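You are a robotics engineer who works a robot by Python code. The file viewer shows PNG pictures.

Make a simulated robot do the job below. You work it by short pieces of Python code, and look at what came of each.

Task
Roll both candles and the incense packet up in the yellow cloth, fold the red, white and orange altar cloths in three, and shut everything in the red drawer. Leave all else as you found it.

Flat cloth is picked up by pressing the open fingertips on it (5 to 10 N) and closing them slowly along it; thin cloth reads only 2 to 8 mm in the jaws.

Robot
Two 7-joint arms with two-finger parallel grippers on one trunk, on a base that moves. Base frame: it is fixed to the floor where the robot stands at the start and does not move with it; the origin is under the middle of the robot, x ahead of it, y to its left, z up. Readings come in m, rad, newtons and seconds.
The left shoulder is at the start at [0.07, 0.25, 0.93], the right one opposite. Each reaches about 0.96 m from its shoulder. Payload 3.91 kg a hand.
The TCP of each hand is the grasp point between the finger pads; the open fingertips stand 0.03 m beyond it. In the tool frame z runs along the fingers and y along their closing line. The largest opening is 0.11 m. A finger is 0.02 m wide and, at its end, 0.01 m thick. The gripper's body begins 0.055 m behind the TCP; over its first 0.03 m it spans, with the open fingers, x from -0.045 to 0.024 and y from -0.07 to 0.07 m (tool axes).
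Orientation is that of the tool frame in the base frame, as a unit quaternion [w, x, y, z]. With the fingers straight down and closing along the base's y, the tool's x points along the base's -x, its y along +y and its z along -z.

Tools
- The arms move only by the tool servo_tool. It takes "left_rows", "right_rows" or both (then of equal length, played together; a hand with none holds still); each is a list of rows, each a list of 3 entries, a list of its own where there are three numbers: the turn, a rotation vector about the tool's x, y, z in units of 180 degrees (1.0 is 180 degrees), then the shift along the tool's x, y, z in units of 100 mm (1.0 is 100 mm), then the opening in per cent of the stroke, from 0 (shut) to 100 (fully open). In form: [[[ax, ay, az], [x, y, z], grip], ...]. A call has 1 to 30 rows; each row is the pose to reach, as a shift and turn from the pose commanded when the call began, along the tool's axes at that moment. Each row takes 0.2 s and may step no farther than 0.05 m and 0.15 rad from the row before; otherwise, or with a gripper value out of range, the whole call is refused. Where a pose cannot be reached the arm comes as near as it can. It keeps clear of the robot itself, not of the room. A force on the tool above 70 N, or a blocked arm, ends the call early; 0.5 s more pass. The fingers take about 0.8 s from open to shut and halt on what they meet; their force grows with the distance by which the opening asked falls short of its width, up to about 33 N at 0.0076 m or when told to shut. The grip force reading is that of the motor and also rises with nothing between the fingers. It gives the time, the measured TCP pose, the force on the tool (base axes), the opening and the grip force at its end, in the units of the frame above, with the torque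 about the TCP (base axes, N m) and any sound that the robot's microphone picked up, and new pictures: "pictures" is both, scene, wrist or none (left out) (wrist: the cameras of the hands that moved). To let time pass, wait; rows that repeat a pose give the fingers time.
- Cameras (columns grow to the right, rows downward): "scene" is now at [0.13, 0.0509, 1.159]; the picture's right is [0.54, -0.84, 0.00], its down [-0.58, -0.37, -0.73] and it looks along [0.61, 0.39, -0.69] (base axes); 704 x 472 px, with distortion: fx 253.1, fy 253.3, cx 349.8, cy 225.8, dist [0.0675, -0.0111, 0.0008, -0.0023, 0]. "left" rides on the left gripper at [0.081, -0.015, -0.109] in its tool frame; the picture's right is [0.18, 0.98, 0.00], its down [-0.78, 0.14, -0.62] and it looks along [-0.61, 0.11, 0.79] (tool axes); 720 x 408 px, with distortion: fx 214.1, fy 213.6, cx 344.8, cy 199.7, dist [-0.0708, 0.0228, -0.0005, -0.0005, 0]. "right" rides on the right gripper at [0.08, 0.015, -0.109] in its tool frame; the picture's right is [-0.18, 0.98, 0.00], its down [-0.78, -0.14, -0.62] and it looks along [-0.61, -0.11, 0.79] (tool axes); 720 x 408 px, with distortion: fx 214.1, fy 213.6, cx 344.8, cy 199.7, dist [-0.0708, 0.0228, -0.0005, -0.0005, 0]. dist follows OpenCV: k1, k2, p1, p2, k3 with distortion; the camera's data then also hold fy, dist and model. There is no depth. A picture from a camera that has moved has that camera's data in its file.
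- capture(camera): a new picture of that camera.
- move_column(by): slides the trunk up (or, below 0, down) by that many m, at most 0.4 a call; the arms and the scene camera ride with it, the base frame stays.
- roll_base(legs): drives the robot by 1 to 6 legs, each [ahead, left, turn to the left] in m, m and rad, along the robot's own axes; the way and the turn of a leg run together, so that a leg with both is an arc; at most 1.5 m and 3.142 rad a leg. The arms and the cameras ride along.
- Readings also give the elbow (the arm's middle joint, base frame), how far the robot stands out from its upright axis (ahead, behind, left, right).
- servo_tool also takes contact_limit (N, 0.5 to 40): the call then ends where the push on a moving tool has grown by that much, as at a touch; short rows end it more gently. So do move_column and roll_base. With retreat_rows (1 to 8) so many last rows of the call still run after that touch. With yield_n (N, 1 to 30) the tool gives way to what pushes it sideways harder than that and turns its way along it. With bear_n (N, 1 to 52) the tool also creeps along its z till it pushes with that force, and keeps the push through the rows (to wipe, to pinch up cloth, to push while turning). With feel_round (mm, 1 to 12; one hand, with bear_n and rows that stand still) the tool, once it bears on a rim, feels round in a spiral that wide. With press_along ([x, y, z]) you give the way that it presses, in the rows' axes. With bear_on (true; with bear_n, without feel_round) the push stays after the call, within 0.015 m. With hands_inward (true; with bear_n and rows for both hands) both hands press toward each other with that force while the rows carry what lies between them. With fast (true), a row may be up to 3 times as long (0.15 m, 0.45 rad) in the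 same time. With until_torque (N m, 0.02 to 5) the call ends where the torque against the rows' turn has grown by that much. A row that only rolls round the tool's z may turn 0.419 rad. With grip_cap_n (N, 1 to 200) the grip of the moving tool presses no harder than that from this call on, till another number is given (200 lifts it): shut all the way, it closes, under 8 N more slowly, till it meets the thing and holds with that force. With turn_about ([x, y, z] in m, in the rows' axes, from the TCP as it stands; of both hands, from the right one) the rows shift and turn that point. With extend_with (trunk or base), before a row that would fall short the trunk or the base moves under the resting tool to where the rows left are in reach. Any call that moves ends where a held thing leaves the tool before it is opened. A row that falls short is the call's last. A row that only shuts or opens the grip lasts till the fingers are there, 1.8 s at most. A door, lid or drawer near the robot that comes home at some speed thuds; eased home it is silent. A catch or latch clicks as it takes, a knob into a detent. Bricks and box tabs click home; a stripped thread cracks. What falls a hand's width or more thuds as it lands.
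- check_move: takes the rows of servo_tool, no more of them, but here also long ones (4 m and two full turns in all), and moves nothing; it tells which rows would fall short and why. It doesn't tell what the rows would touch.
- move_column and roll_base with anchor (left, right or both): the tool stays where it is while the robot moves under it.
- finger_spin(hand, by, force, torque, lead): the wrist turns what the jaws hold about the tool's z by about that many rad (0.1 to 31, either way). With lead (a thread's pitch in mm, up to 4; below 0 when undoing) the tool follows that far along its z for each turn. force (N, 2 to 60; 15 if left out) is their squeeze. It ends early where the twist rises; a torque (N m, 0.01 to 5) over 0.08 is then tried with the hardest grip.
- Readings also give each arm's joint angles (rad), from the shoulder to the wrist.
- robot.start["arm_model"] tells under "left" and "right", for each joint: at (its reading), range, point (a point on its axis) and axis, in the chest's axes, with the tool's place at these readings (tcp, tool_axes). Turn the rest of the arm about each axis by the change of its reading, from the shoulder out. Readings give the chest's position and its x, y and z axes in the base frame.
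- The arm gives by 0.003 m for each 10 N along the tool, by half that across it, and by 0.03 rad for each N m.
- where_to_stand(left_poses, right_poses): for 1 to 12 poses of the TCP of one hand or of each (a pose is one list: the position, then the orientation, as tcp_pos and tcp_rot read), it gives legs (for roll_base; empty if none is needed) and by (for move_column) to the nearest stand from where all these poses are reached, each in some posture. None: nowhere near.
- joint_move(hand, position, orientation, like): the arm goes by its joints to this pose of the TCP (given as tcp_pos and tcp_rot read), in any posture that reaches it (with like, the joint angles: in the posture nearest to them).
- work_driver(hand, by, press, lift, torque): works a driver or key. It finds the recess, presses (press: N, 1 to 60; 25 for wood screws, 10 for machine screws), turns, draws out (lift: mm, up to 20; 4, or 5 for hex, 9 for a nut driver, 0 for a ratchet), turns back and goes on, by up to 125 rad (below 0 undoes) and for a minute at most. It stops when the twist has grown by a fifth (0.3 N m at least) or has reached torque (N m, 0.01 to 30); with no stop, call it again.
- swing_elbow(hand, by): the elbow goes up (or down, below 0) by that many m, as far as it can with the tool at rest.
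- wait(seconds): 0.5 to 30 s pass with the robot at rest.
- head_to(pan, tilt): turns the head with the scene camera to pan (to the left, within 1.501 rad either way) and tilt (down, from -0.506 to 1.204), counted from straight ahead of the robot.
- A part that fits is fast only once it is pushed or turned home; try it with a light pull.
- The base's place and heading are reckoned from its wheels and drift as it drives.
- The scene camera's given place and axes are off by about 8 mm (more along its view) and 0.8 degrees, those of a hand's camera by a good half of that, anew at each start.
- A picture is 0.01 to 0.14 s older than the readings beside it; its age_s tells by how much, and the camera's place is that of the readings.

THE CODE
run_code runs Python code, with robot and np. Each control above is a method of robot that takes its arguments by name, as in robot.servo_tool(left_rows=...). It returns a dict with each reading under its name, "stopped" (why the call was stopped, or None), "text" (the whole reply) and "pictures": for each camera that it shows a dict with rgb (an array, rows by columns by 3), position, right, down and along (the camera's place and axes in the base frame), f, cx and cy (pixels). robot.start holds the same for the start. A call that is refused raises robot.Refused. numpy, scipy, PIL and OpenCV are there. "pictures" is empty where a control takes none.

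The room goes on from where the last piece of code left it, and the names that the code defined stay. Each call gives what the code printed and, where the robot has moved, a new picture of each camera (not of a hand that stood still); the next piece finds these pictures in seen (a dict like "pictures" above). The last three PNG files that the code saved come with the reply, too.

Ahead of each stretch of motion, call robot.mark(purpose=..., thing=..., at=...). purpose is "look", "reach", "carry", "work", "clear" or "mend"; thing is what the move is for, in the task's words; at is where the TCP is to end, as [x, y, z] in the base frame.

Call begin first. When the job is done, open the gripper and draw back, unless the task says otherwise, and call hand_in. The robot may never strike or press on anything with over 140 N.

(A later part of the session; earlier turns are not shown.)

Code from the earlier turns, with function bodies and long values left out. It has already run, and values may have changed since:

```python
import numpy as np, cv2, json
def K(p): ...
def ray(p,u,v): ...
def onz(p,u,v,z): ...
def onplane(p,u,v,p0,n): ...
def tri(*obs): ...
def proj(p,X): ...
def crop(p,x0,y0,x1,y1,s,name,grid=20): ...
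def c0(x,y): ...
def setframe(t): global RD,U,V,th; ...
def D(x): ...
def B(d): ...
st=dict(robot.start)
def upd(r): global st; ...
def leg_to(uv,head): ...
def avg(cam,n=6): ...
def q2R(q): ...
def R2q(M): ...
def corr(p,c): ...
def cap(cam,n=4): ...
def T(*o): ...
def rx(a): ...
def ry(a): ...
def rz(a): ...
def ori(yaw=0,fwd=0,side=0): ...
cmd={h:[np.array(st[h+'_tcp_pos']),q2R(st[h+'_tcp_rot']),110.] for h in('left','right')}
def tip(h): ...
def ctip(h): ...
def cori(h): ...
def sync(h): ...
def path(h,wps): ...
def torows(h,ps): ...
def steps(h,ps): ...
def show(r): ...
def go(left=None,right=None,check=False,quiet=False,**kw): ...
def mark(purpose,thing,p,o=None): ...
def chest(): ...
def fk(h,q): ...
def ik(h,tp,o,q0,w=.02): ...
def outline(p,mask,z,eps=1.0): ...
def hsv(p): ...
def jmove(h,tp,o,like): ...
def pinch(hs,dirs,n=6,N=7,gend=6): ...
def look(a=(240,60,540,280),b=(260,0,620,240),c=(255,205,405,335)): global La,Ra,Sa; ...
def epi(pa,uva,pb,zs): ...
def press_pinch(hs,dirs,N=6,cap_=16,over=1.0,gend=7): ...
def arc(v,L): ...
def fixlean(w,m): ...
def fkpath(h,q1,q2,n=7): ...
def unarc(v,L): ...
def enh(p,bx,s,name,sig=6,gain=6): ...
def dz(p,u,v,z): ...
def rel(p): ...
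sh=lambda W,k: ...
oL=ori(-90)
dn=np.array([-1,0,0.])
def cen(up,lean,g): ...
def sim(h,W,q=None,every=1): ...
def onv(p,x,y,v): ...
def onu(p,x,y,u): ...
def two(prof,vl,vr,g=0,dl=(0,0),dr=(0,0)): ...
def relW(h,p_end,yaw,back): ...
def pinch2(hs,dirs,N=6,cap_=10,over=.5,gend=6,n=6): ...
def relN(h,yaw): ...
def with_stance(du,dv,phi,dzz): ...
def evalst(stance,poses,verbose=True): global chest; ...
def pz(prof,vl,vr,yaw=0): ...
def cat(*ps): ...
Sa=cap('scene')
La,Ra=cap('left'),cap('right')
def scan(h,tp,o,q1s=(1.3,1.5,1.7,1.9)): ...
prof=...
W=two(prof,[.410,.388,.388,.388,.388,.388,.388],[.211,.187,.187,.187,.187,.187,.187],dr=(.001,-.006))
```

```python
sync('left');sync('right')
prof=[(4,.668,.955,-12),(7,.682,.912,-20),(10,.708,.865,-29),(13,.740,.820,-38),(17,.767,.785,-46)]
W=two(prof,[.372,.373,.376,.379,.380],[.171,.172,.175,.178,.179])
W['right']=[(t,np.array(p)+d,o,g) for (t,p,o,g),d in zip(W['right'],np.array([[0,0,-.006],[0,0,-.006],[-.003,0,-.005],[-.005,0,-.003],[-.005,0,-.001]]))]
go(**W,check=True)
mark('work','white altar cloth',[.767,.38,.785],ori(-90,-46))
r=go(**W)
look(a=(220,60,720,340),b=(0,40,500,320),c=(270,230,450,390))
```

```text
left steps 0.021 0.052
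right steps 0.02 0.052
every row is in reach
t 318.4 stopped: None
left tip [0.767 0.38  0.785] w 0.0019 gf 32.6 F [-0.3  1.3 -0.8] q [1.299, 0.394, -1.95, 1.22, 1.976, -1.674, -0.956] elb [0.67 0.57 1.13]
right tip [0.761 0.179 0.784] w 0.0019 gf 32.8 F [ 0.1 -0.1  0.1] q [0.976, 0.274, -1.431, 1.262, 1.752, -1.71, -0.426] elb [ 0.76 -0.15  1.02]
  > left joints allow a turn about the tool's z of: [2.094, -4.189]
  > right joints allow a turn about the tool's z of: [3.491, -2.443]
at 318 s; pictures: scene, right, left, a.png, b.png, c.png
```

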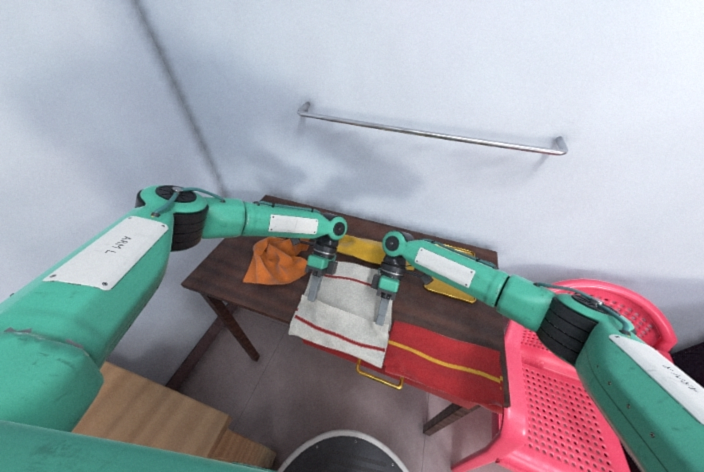

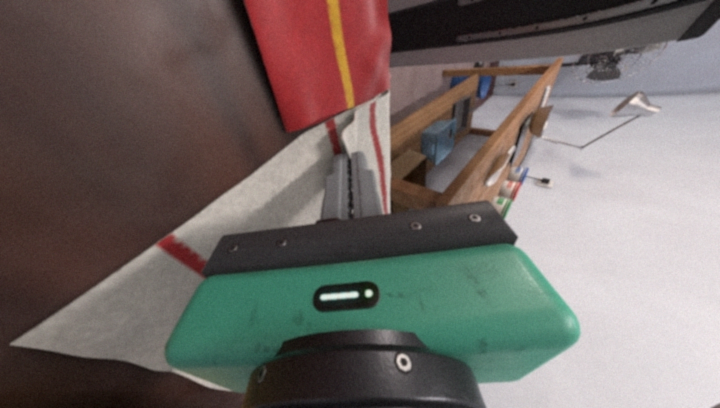

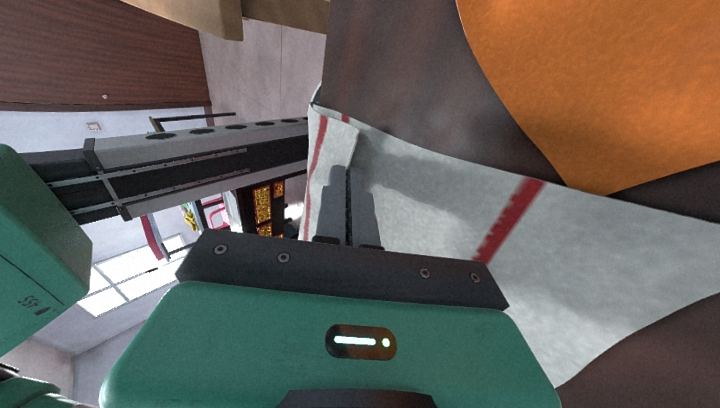

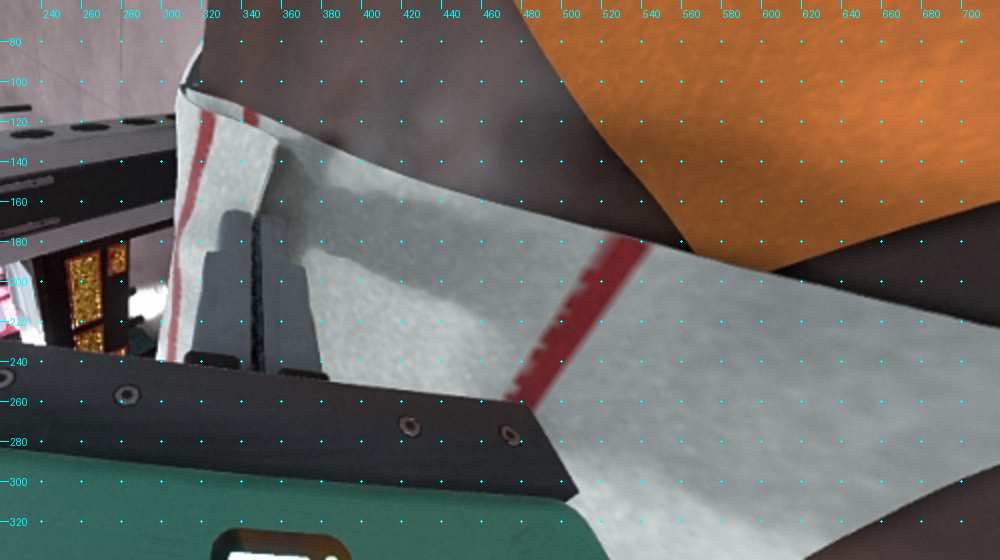

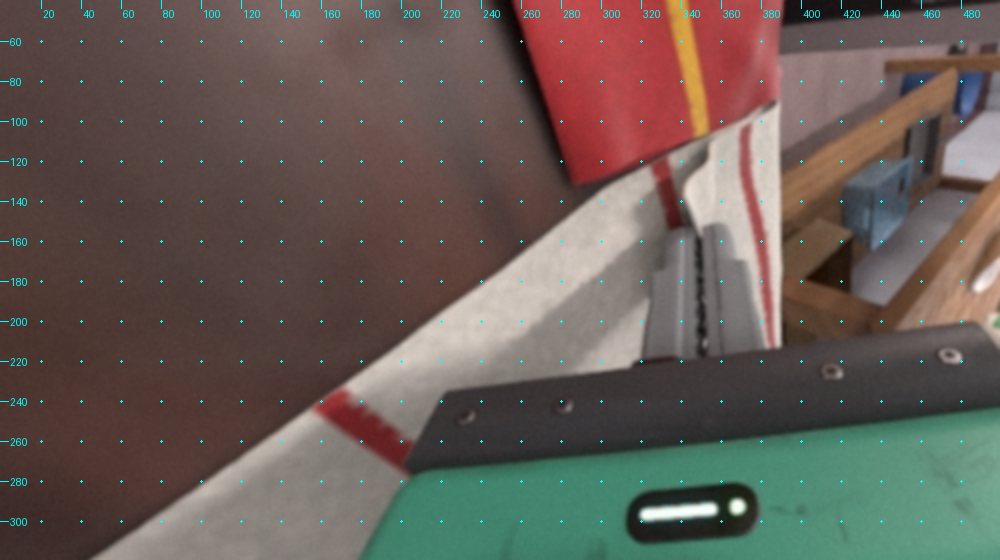

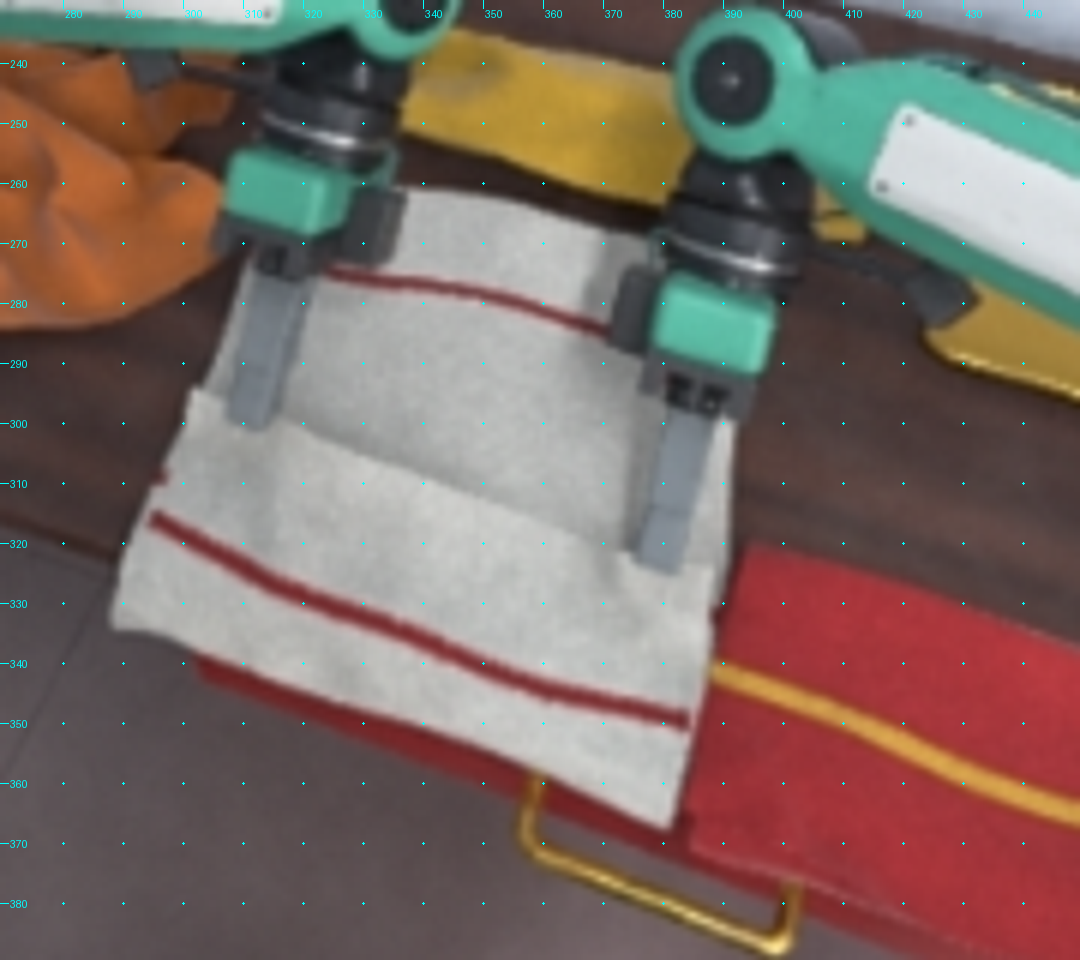

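```python
print('far hem',[dz(Sa,*a,.762) for a in [(338,261),(355,263),(376,269)]],dz(Ra,10,344,.762),dz(La,559,388,.762),dz(La,700,293,.762))
print('s3',dz(La,535,178,.762),dz(Ra,164,239,.762),'s2',dz(La,345,115,.762),dz(Ra,329,119,.762))
print('s1',[dz(Sa,*a,.768) for a in [(295,316),(335,334),(384,349.5)]])
print('apex',[dz(Sa,*a,.76) for a in [(288,334),(335,349),(381.5,367.5)]])
print('flap hem',T((La,358,129),(Sa,301.5,294)),[dz(Sa,*a,.775) for a in [(330,305),(360,316),(388.5,324)]])
```

```text
far hem [array([0.932, 0.363, 0.762]), array([0.943, 0.307, 0.762]), array([0.944, 0.234, 0.762])] [0.946 0.177 0.762] [0.944 0.327 0.762] [0.926 0.412 0.762]
s3 [0.866 0.428 0.762] [0.885 0.17  0.762] s2 [0.738 0.414 0.762] [0.753 0.152 0.762]
s1 [array([0.713, 0.408, 0.768]), array([0.704, 0.284, 0.768]), array([0.71 , 0.151, 0.768])]
apex [array([0.666, 0.404, 0.76 ]), array([0.671, 0.271, 0.76 ]), array([0.67 , 0.147, 0.76 ])]
flap hem (array([0.772, 0.417, 0.783]), [0.0008, 0.0008]) [array([0.771, 0.326, 0.775]), array([0.769, 0.235, 0.775]), array([0.774, 0.155, 0.775])]
at 318 s; pictures: none, as the robot has not moved
```

```python
o=ori(-90,-46);zt=o[:,2];yt=o[:,1]
mark('work','white altar cloth',[.775,.381,.785],o)
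r=go(left=[(3,ctip('left')+[.008,.001,-.001],None,0)],right=[(3,ctip('right')+[.021,.002,-.001],None,0)],quiet=True)
YW=4
def relW(h,p_end,yaw,back,g=32):
    p=ctip(h)
    return [(3,p-yt*.007,None,18),(6,p-yt*.009-zt*back,ori(yaw,-41),25),(11,[(p[0]+p_end[0])/2+.02,(p[1]+p_end[1])/2,.818],ori(yaw+YW/2,-16),g),(15,p_end,ori(yaw+YW,0),g)]
pl=[.913,.395,.780];pr=[.928,.205,.779]
WL=relW('left',pl,-90,.03);WR=relW('right',pr,90,.032)
go(left=WL,right=WR,check=True)
mark('clear','white altar cloth',WL[1][1],o)
r=go(left=WL[:2],right=WR[:2],quiet=True)
mark('reach','white altar cloth',pl,oL)
r=go(left=sh(WL[2:],6),right=sh(WR[2:],6))
look(a=(270,100,430,220),b=(270,90,430,210),c=(270,230,450,390))
```

```text
left steps 0.019 0.088
right steps 0.02 0.088
every row is in reach
t 323.3 stopped: None
left tip [0.913 0.395 0.78 ] w 0.0318 gf 0.1 F [0.2 0.3 0.4] q [1.415, 0.489, -1.965, 1.395, 1.501, -1.087, -0.719] elb [0.66 0.61 1.18]
right tip [0.928 0.205 0.779] w 0.0318 gf 0.0 F [-0.5  0.1  0. ] q [1.152, 0.253, -1.555, 1.295, 1.199, -1.374, -0.403] elb [ 0.79 -0.13  1.08]
  > left joints allow a turn about the tool's z of: [2.269, -3.665]
  > right joints allow a turn about the tool's z of: [4.014, -2.618]
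at 323 s; pictures: scene, right, left, a.png, b.png, c.png
```

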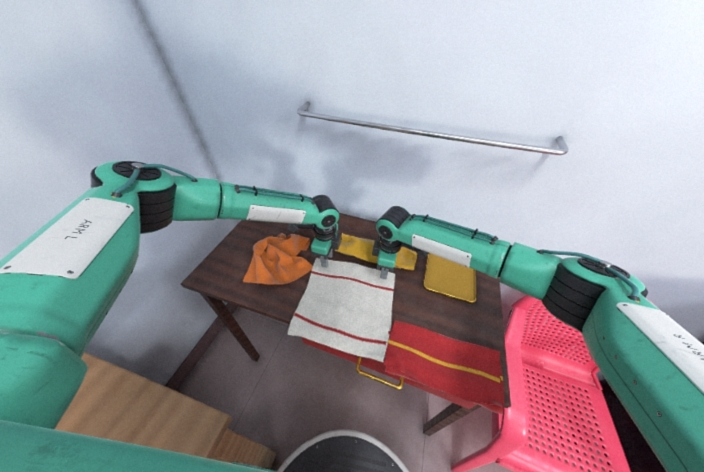

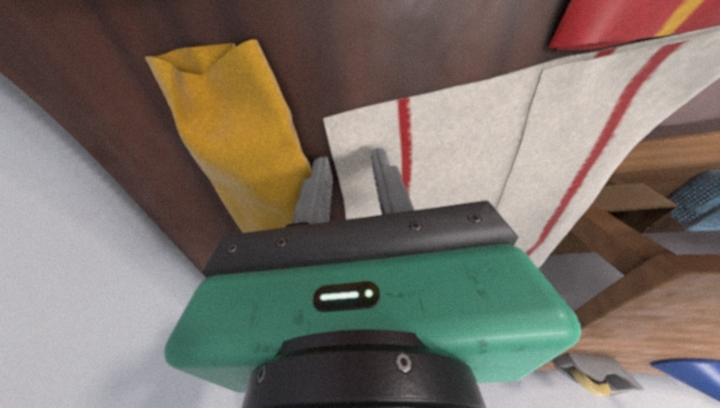

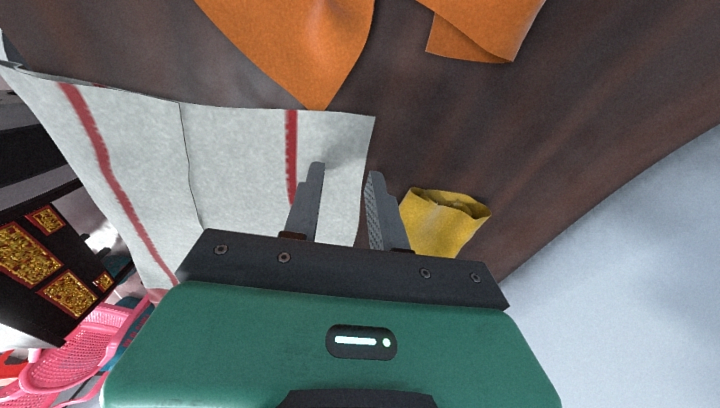

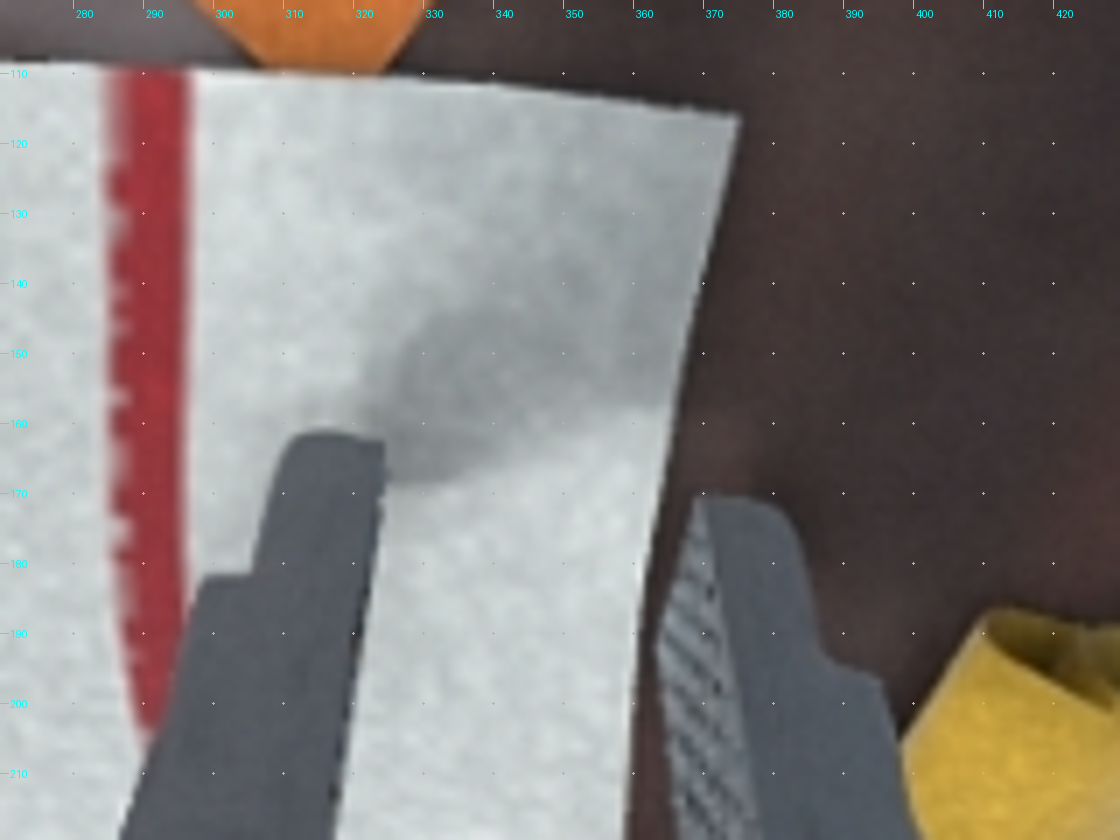

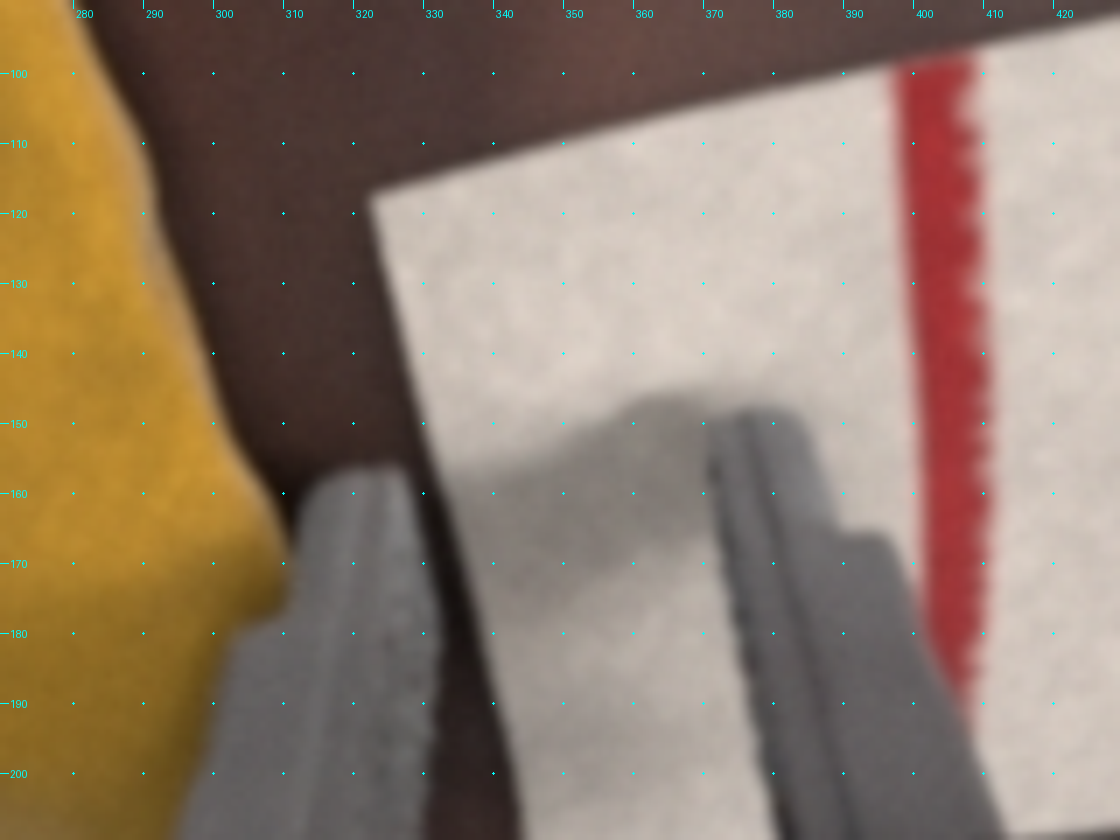

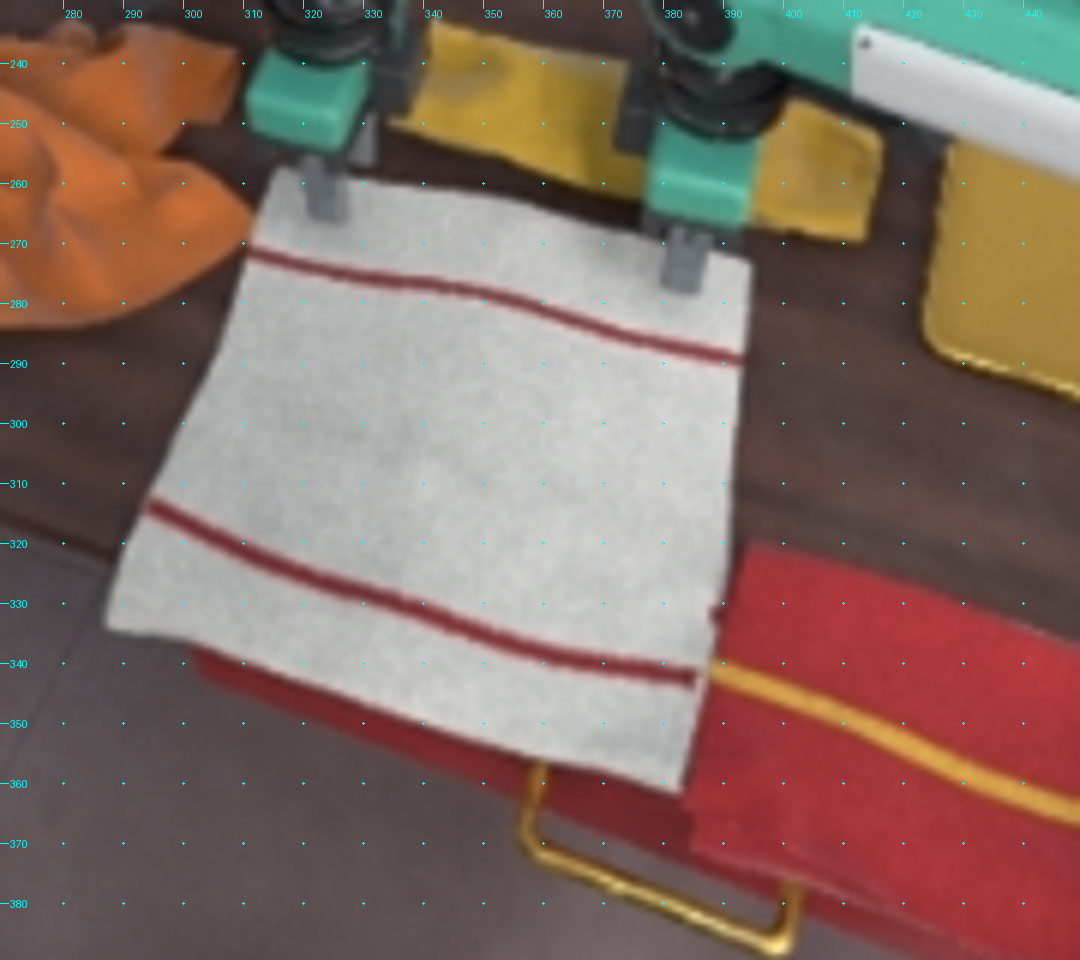

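```python
hl=[dz(La,*a,.762) for a in [(375,116.5),(367.5,146),(363.5,170)]];hr=[dz(Ra,*a,.762) for a in [(322,118),(329,147),(336,172)]]
print(hl,hr,'roll',dz(Ra,300,147,.772),dz(Ra,309,167,.772))
print('inner hem',dz(La,181,103,.765),dz(La,192,190,.765),dz(Ra,543,67,.765),dz(Ra,512,160,.765))
ul=np.interp(.395,[a[1] for a in hl][::-1],[a[0] for a in hl][::-1]);ur=np.interp(.205,[a[1] for a in hr],[a[0] for a in hr])
sync('left');sync('right')
pl=np.array([ul-.0185,.395,.7655]);pr=np.array([ur-.0185,.205,.7635]);print(pl,pr)
r=go(left=[(3,pl,ori(-90+YW),None)],right=[(3,pr,ori(90+YW),None)],quiet=True)
d4=rz(YW)@dn
r=pinch2(['left','right'],[d4,d4],N=7,cap_=12,over=.8)
look(a=(270,100,430,220),b=(270,90,430,210),c=(270,230,450,390))
```

```text
[array([0.926, 0.438, 0.762]), array([0.927, 0.415, 0.762]), array([0.931, 0.394, 0.762])] [array([0.945, 0.177, 0.762]), array([0.943, 0.201, 0.762]), array([0.941, 0.226, 0.762])] roll [0.964 0.194 0.772] [0.961 0.212 0.772]
inner hem [0.792 0.416 0.765] [0.787 0.339 0.765] [0.79  0.157 0.765] [0.785 0.228 0.765]
[0.912 0.395 0.765] [0.924 0.205 0.763]
t 327.3 stopped: stopped in row 8 (right hand): the held thing left the tool; the commanded pose is now the measured one
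left tip [0.903 0.394 0.765] w 0.0063 gf 0.8 F [ 0.4 -0.   1.4] q [1.386, 0.499, -1.962, 1.407, 1.477, -1.066, -0.705] elb [0.66 0.61 1.17]
right tip [0.914 0.205 0.763] w 0.0056 gf 0.0 F [-0.4 -0.2  0.8] q [1.122, 0.255, -1.566, 1.316, 1.164, -1.361, -0.363] elb [ 0.79 -0.13  1.07]
  > left joints allow a turn about the tool's z of: [2.269, -3.665]
  > right joints allow a turn about the tool's z of: [4.014, -2.618]
  > stopped in row 8 (right hand): the held thing left the tool; the commanded pose is now the measured one
at 327 s; pictures: scene, right, left, a.png, b.png, c.png
```

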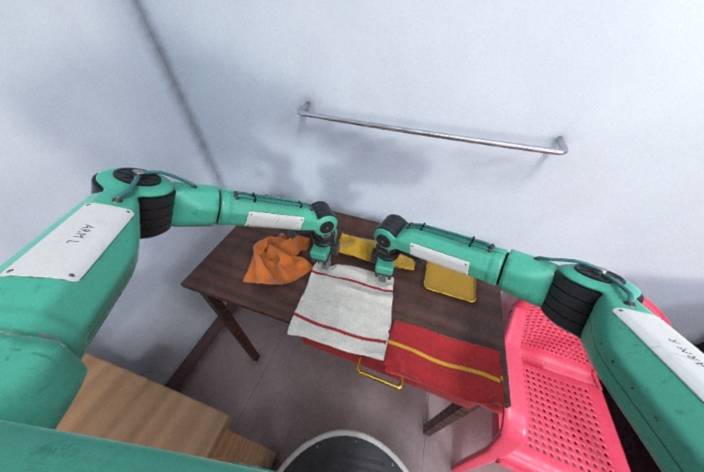

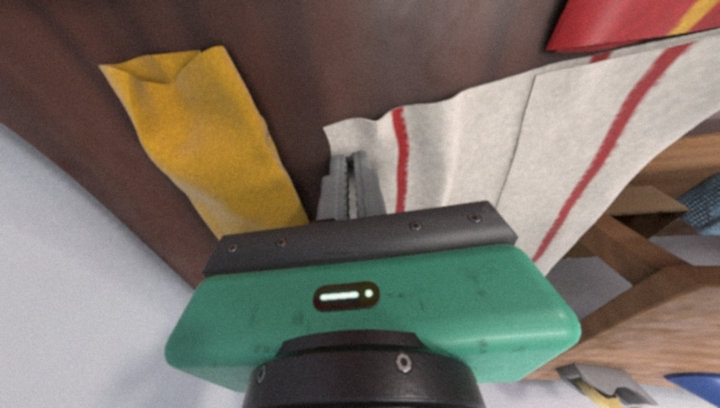

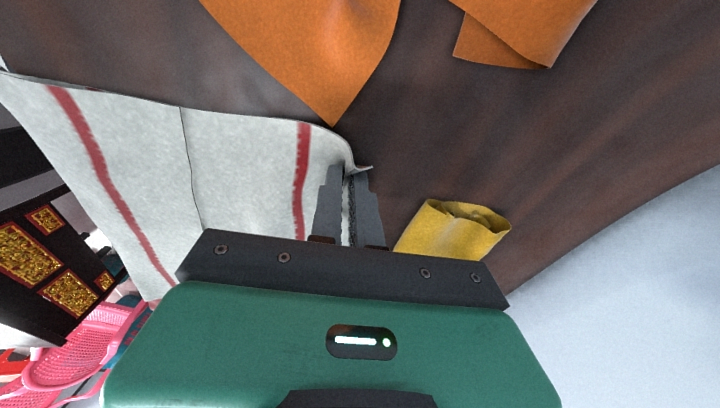

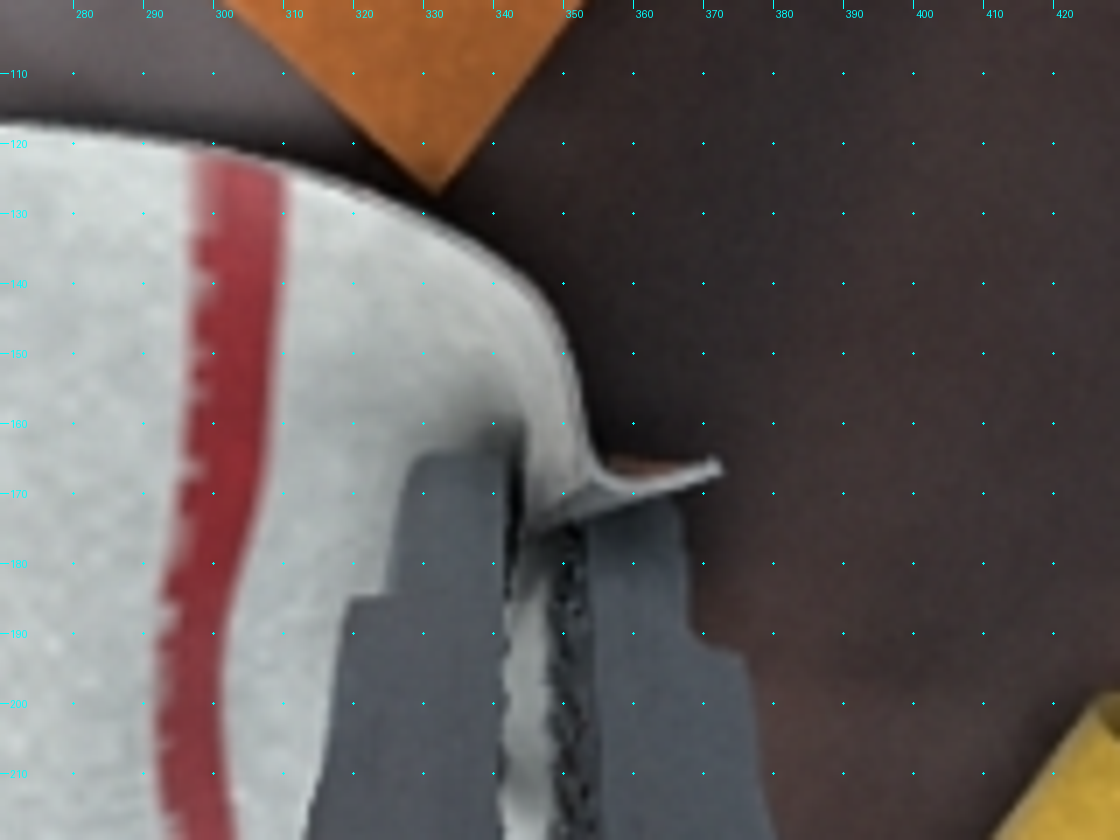

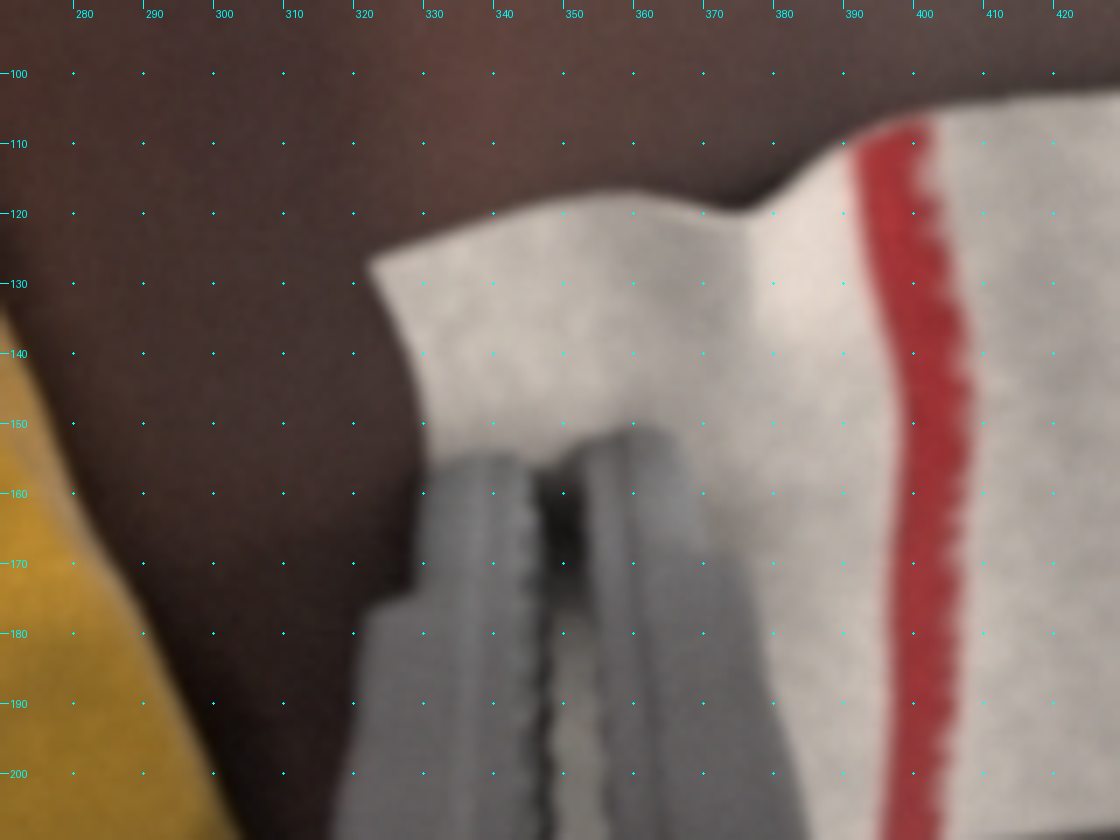

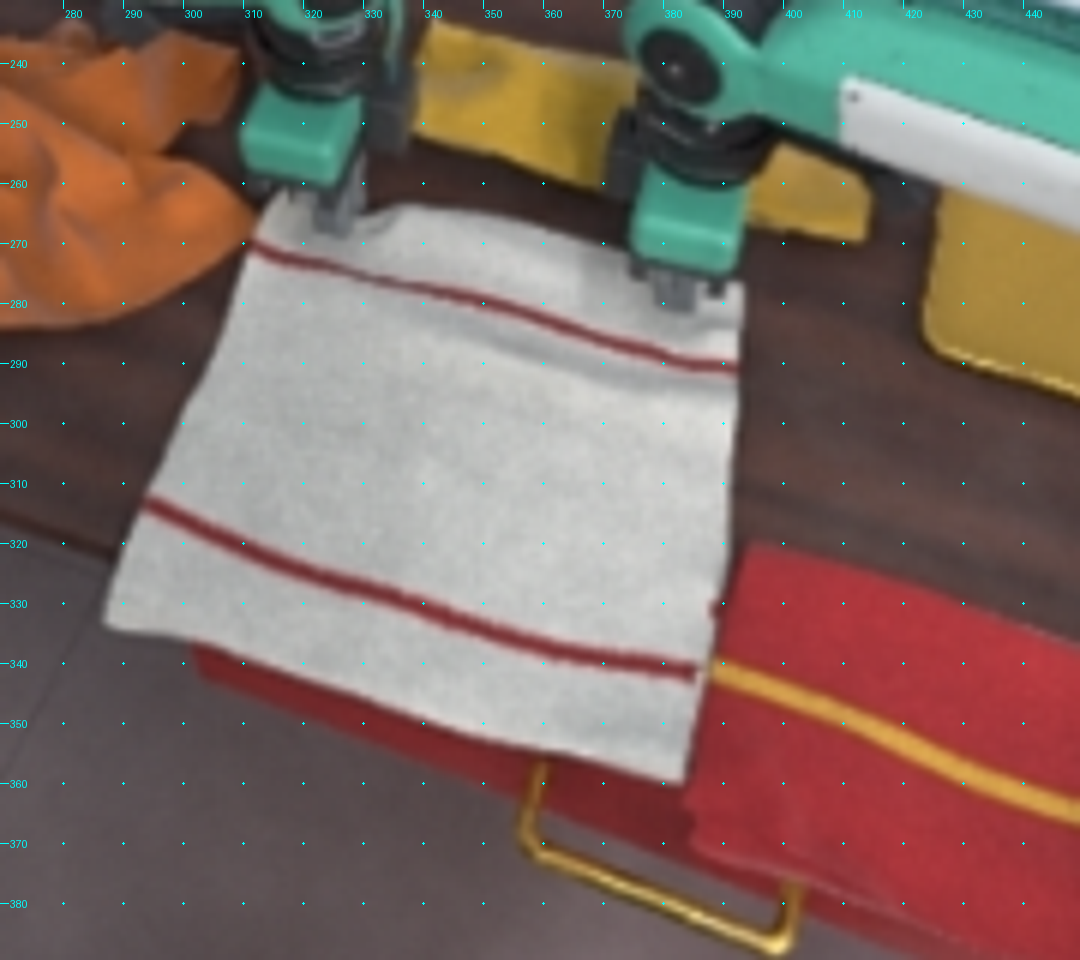

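```python
import inspect
print(tip('left'),tip('right'),ctip('left'),ctip('right'))
```

```text
[0.903 0.394 0.765] [0.914 0.205 0.763] [0.903 0.394 0.765] [0.914 0.205 0.763]
at 327 s; pictures: none, as the robot has not moved
```

```python
look(a=(200,60,560,320),b=(200,40,560,300),c=(150,120,560,400))
print(cmd['left'][2],cmd['right'][2],[k for k in st])
```

```text
0.0 0.0 ['stopped', 'text', 't', 'left_tcp_pos', 'left_tcp_rot', 'left_force', 'left_ft_torque', 'left_grip_width', 'left_finger_force', 'left_joint angles', 'left_elbow', 'right_tcp_pos', 'right_tcp_rot', 'right_force', 'right_ft_torque', 'right_grip_width', 'right_finger_force', 'right_joint angles', 'right_elbow', 'trunk travel left (down, up)', 'robot x, y, heading', 'stands out', 'chest position', 'chest axes', 'head pan, tilt', 'pictures', 'arm_model', "right joints allow a turn about the tool's z of", 'left_mean force', 'right_mean force', 'stopped in row 4 (right hand)', 'left hand out of reach, approached as far as the arm can', "left joints allow a turn about the tool's z of", 'stopped in row 4 (left hand)', 'stopped in row 8 (right hand)']
at 327 s; pictures: a.png, b.png, c.png
```

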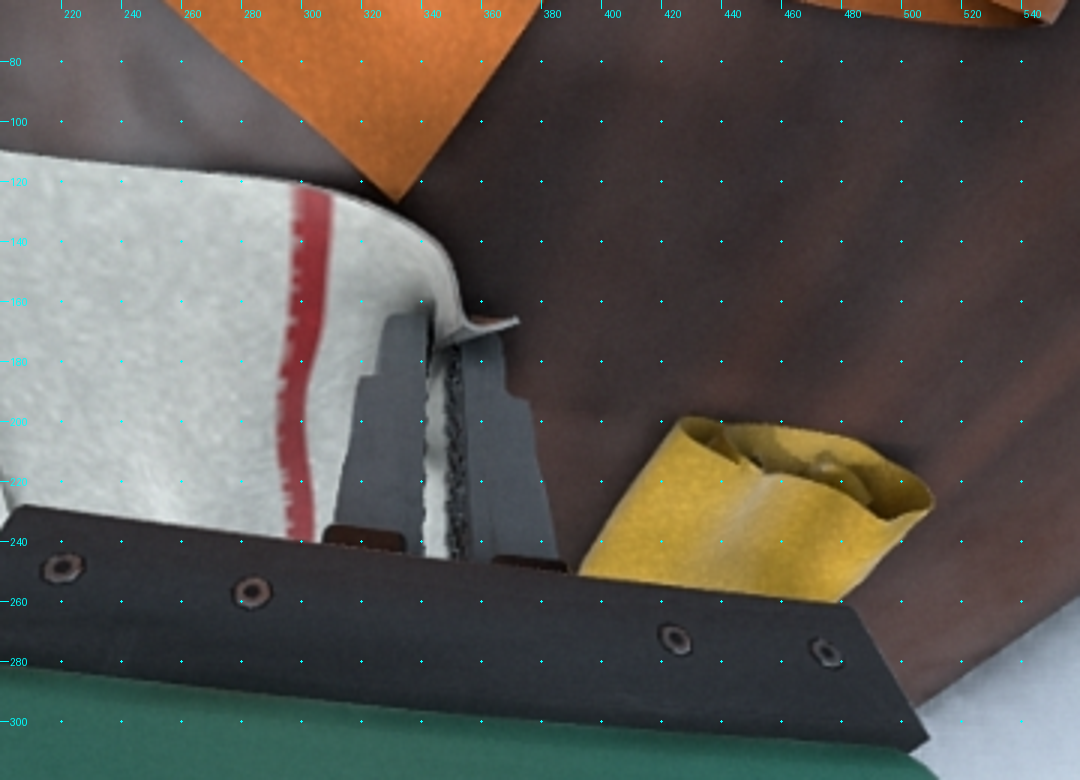

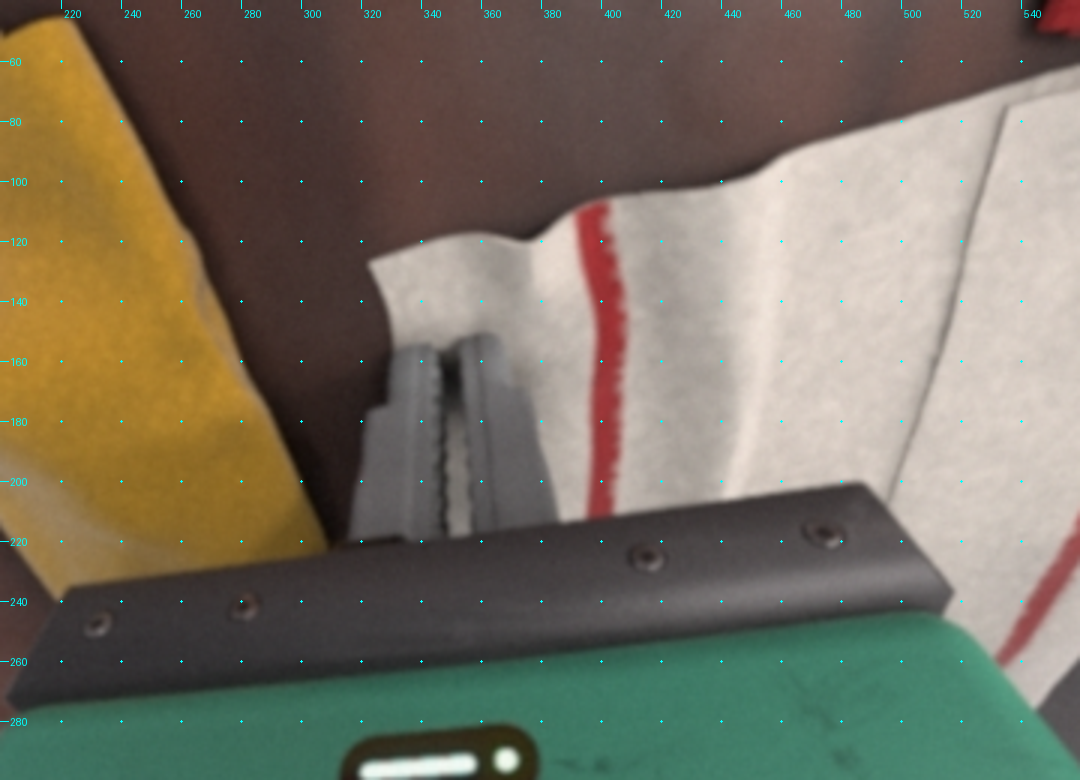

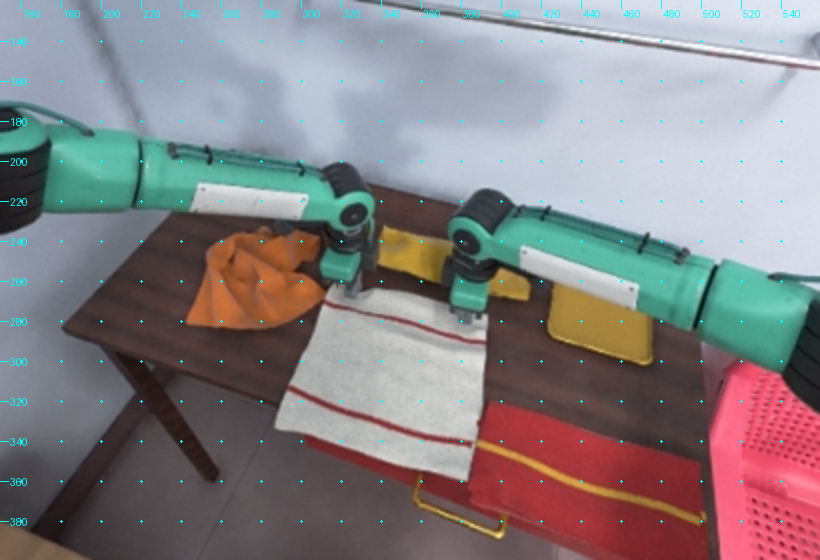

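```python
print(dz(Ra,330,155,.764),dz(Ra,323,127,.764),dz(Ra,398,150,.764),dz(Ra,400,205,.764))
o=cmd['right'][1];oRd=RD.T@o;print(oRd.round(4))
oR4=ori(94)
mark('mend','white cloth',[.900,.205,.765],oR4)
r=go(right=[(1,[.913,.205,.775],oR4,6),(4,[.901,.204,.776],oR4,38),(5,[.900,.204,.770],oR4,38),(6,None,None,38),(7,None,None,38)],grip_cap_n=200)
t0=np.array(r['right_ft_torque']);f0=np.array(r['right_force']);print(RD@t0,RD@f0)
look(a=None,b=(260,60,500,240),c=None)
```

```text
[0.927 0.199 0.764] [0.928 0.177 0.764] [0.876 0.201 0.764] [0.873 0.255 0.764]
[[ 0.067 -0.998  0.004]
 [-0.998 -0.067 -0.002]
 [ 0.002 -0.004 -1.   ]]
t 328.8 stopped: None
left tip [0.903 0.394 0.765] w 0.0063 gf 0.9 F [ 0.3 -0.1  1.8] q [1.386, 0.499, -1.962, 1.407, 1.477, -1.066, -0.703] elb [0.66 0.61 1.17]
right tip [0.9   0.203 0.77 ] w 0.0377 gf 0.1 F [-0.1 -0.2  0.2] q [1.121, 0.274, -1.562, 1.379, 1.155, -1.382, -0.323] elb [ 0.78 -0.14  1.07]
  > right joints allow a turn about the tool's z of: [4.014, -2.618]
[0.035 0.021 0.   ] [ 0.059 -0.191  0.2  ]
at 329 s; pictures: scene, right, b.png
```

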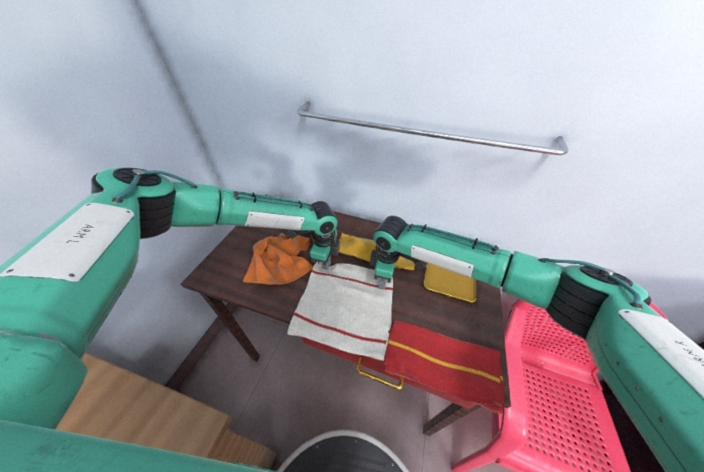

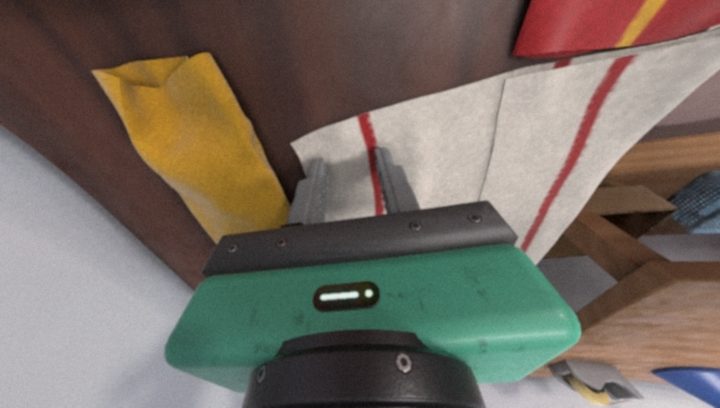

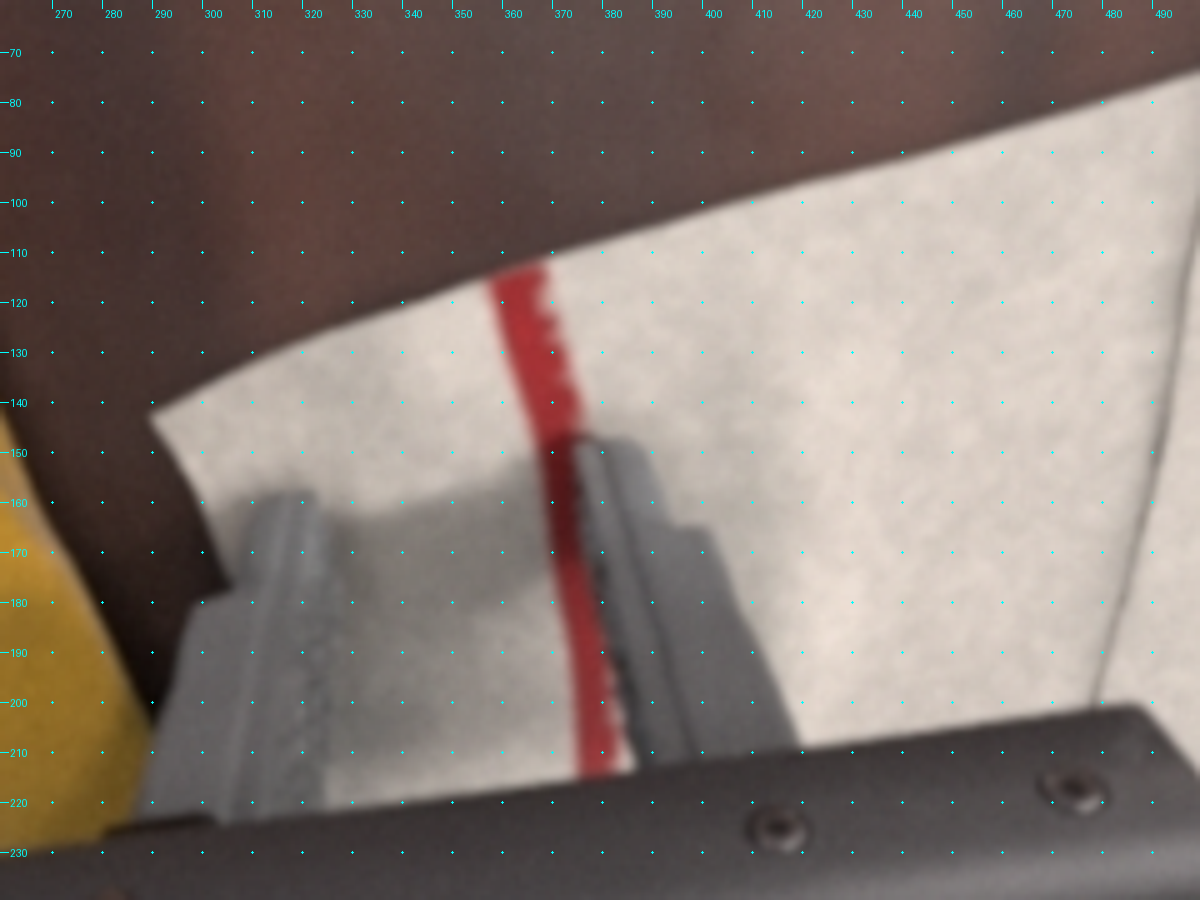

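```python
r=go(right=[(1,[.901,.203,.764],oR4,38),(2,None,None,38),(3,None,None,38),(4,None,None,38),(5,None,None,38)],bear_n=8,bear_on=True)
print(r['text'])
t1=np.array(r['right_ft_torque']);f1=np.array(r['right_force']);print(RD.T@(t1-t0),RD.T@(f1-f0), D(np.zeros(3)),D(np.array([1.,0,0]))-D(np.zeros(3)),RD)
```

```text
t 330.0 stopped: None
left tip [0.902 0.394 0.765] w 0.0063 gf 0.5 F [0.3 0.2 1.8] q [1.386, 0.499, -1.962, 1.405, 1.477, -1.066, -0.707] elb [0.66 0.61 1.17]
right tip [0.901 0.203 0.762] w 0.0377 gf 0.2 F [-2.1 -0.8  9.1] q [1.11, 0.269, -1.564, 1.358, 1.15, -1.37, -0.335] elb [ 0.78 -0.14  1.07]
  > right joints allow a turn about the tool's z of: [4.014, -2.618]
t: 330.0
left_tcp_pos: [0.7464, 0.6419, 0.7954]
left_tcp_rot: [0.004, 0.564, 0.826, -0.002]
left_force: [0.2, 0.3, 1.8]
left_mean force: [0.28, 0.19, 1.46]
left_ft_torque: [-0.05, 0.06, 0.01]
left_grip_width: 0.0063
left_finger_force: 0.5
left_joint angles: [1.386, 0.499, -1.962, 1.405, 1.477, -1.066, -0.707]
left_elbow: [0.4482, 0.7781, 1.1661]
right_tcp_pos: [0.8013, 0.4594, 0.7921]
right_tcp_rot: [0.0, 0.823, -0.568, 0.002]
right_force: [-1.8, -1.4, 9.1]
right_mean force: [-1.28, -1.28, 8.8]
right_still pressing with: 8
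right_ft_torque: [-0.01, 0.0, -0.01]
right_grip_width: 0.0377
right_finger_force: 0.2
right_joint angles: [1.11, 0.269, -1.564, 1.358, 1.15, -1.37, -0.335]
right_elbow: [0.7901, 0.0962, 1.066]
right joints allow a turn about the tool's z of: [4.014, -2.618]
trunk travel left (down, up): [-0.674, 0.266]
robot x, y, heading: [0.2629, 0.2081, 0.462]
stands out: [0.68, 0.29, 0.51, 0.41]
chest position: [0.266, 0.2101, 1.2392]
chest axes: [[0.8924, 0.4512, -0.0034], [-0.4512, 0.8924, -0.0005], [0.0028, 0.0019, 1.0]]
head pan, tilt: [0.152, 0.798]
[-0.051  0.005 -0.01 ] [-2.073 -0.617  8.9  ] [0. 0. 0.] [ 0.956 -0.294  0.   ] [[ 0.956 -0.294  0.   ]
 [ 0.294  0.956  0.   ]
 [ 0.     0.     1.   ]]
at 330 s; pictures: scene, right
```

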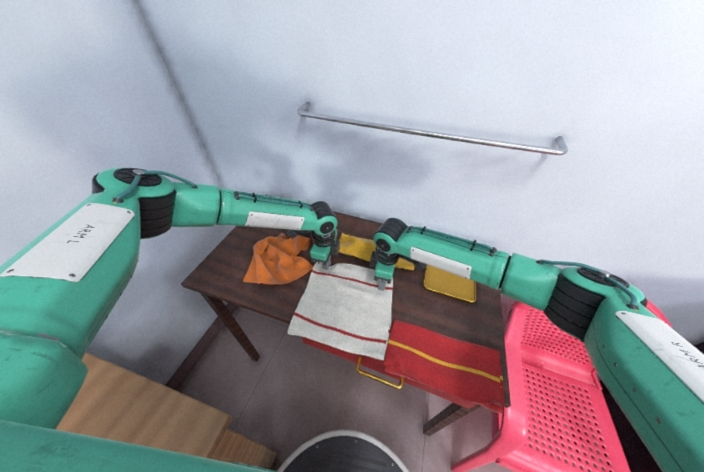

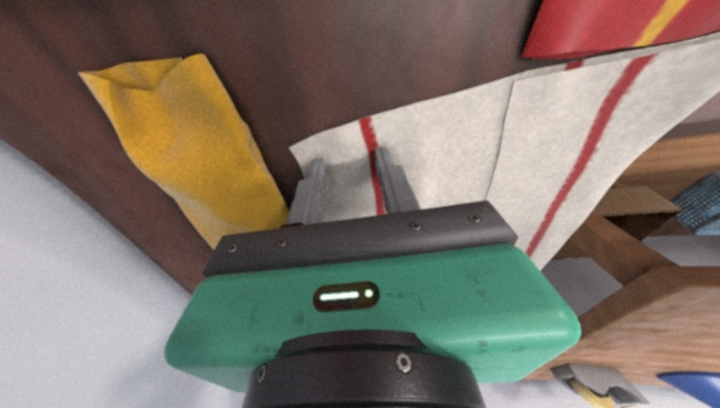

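```python
cmd['right'][2]=38
p=ctip('right')
r=go(right=[(1,None,None,38),(9,p+d4*.3*.016,None,6),(11,None,None,0)],bear_n=8,grip_cap_n=12)
look(a=None,b=(260,60,500,240),c=None)
```

```text
t 334.6 stopped: None
left tip [0.902 0.394 0.765] w 0.0063 gf 0.7 F [0.3 0.2 1.6] q [1.386, 0.499, -1.962, 1.405, 1.477, -1.066, -0.705] elb [0.66 0.61 1.17]
right tip [0.897 0.203 0.762] w 0.0022 gf 14.0 F [0.  0.8 8. ] q [1.105, 0.278, -1.56, 1.375, 1.147, -1.37, -0.332] elb [ 0.78 -0.14  1.06]
  > right joints allow a turn about the tool's z of: [4.014, -2.618]
at 335 s; pictures: scene, right, b.png
```

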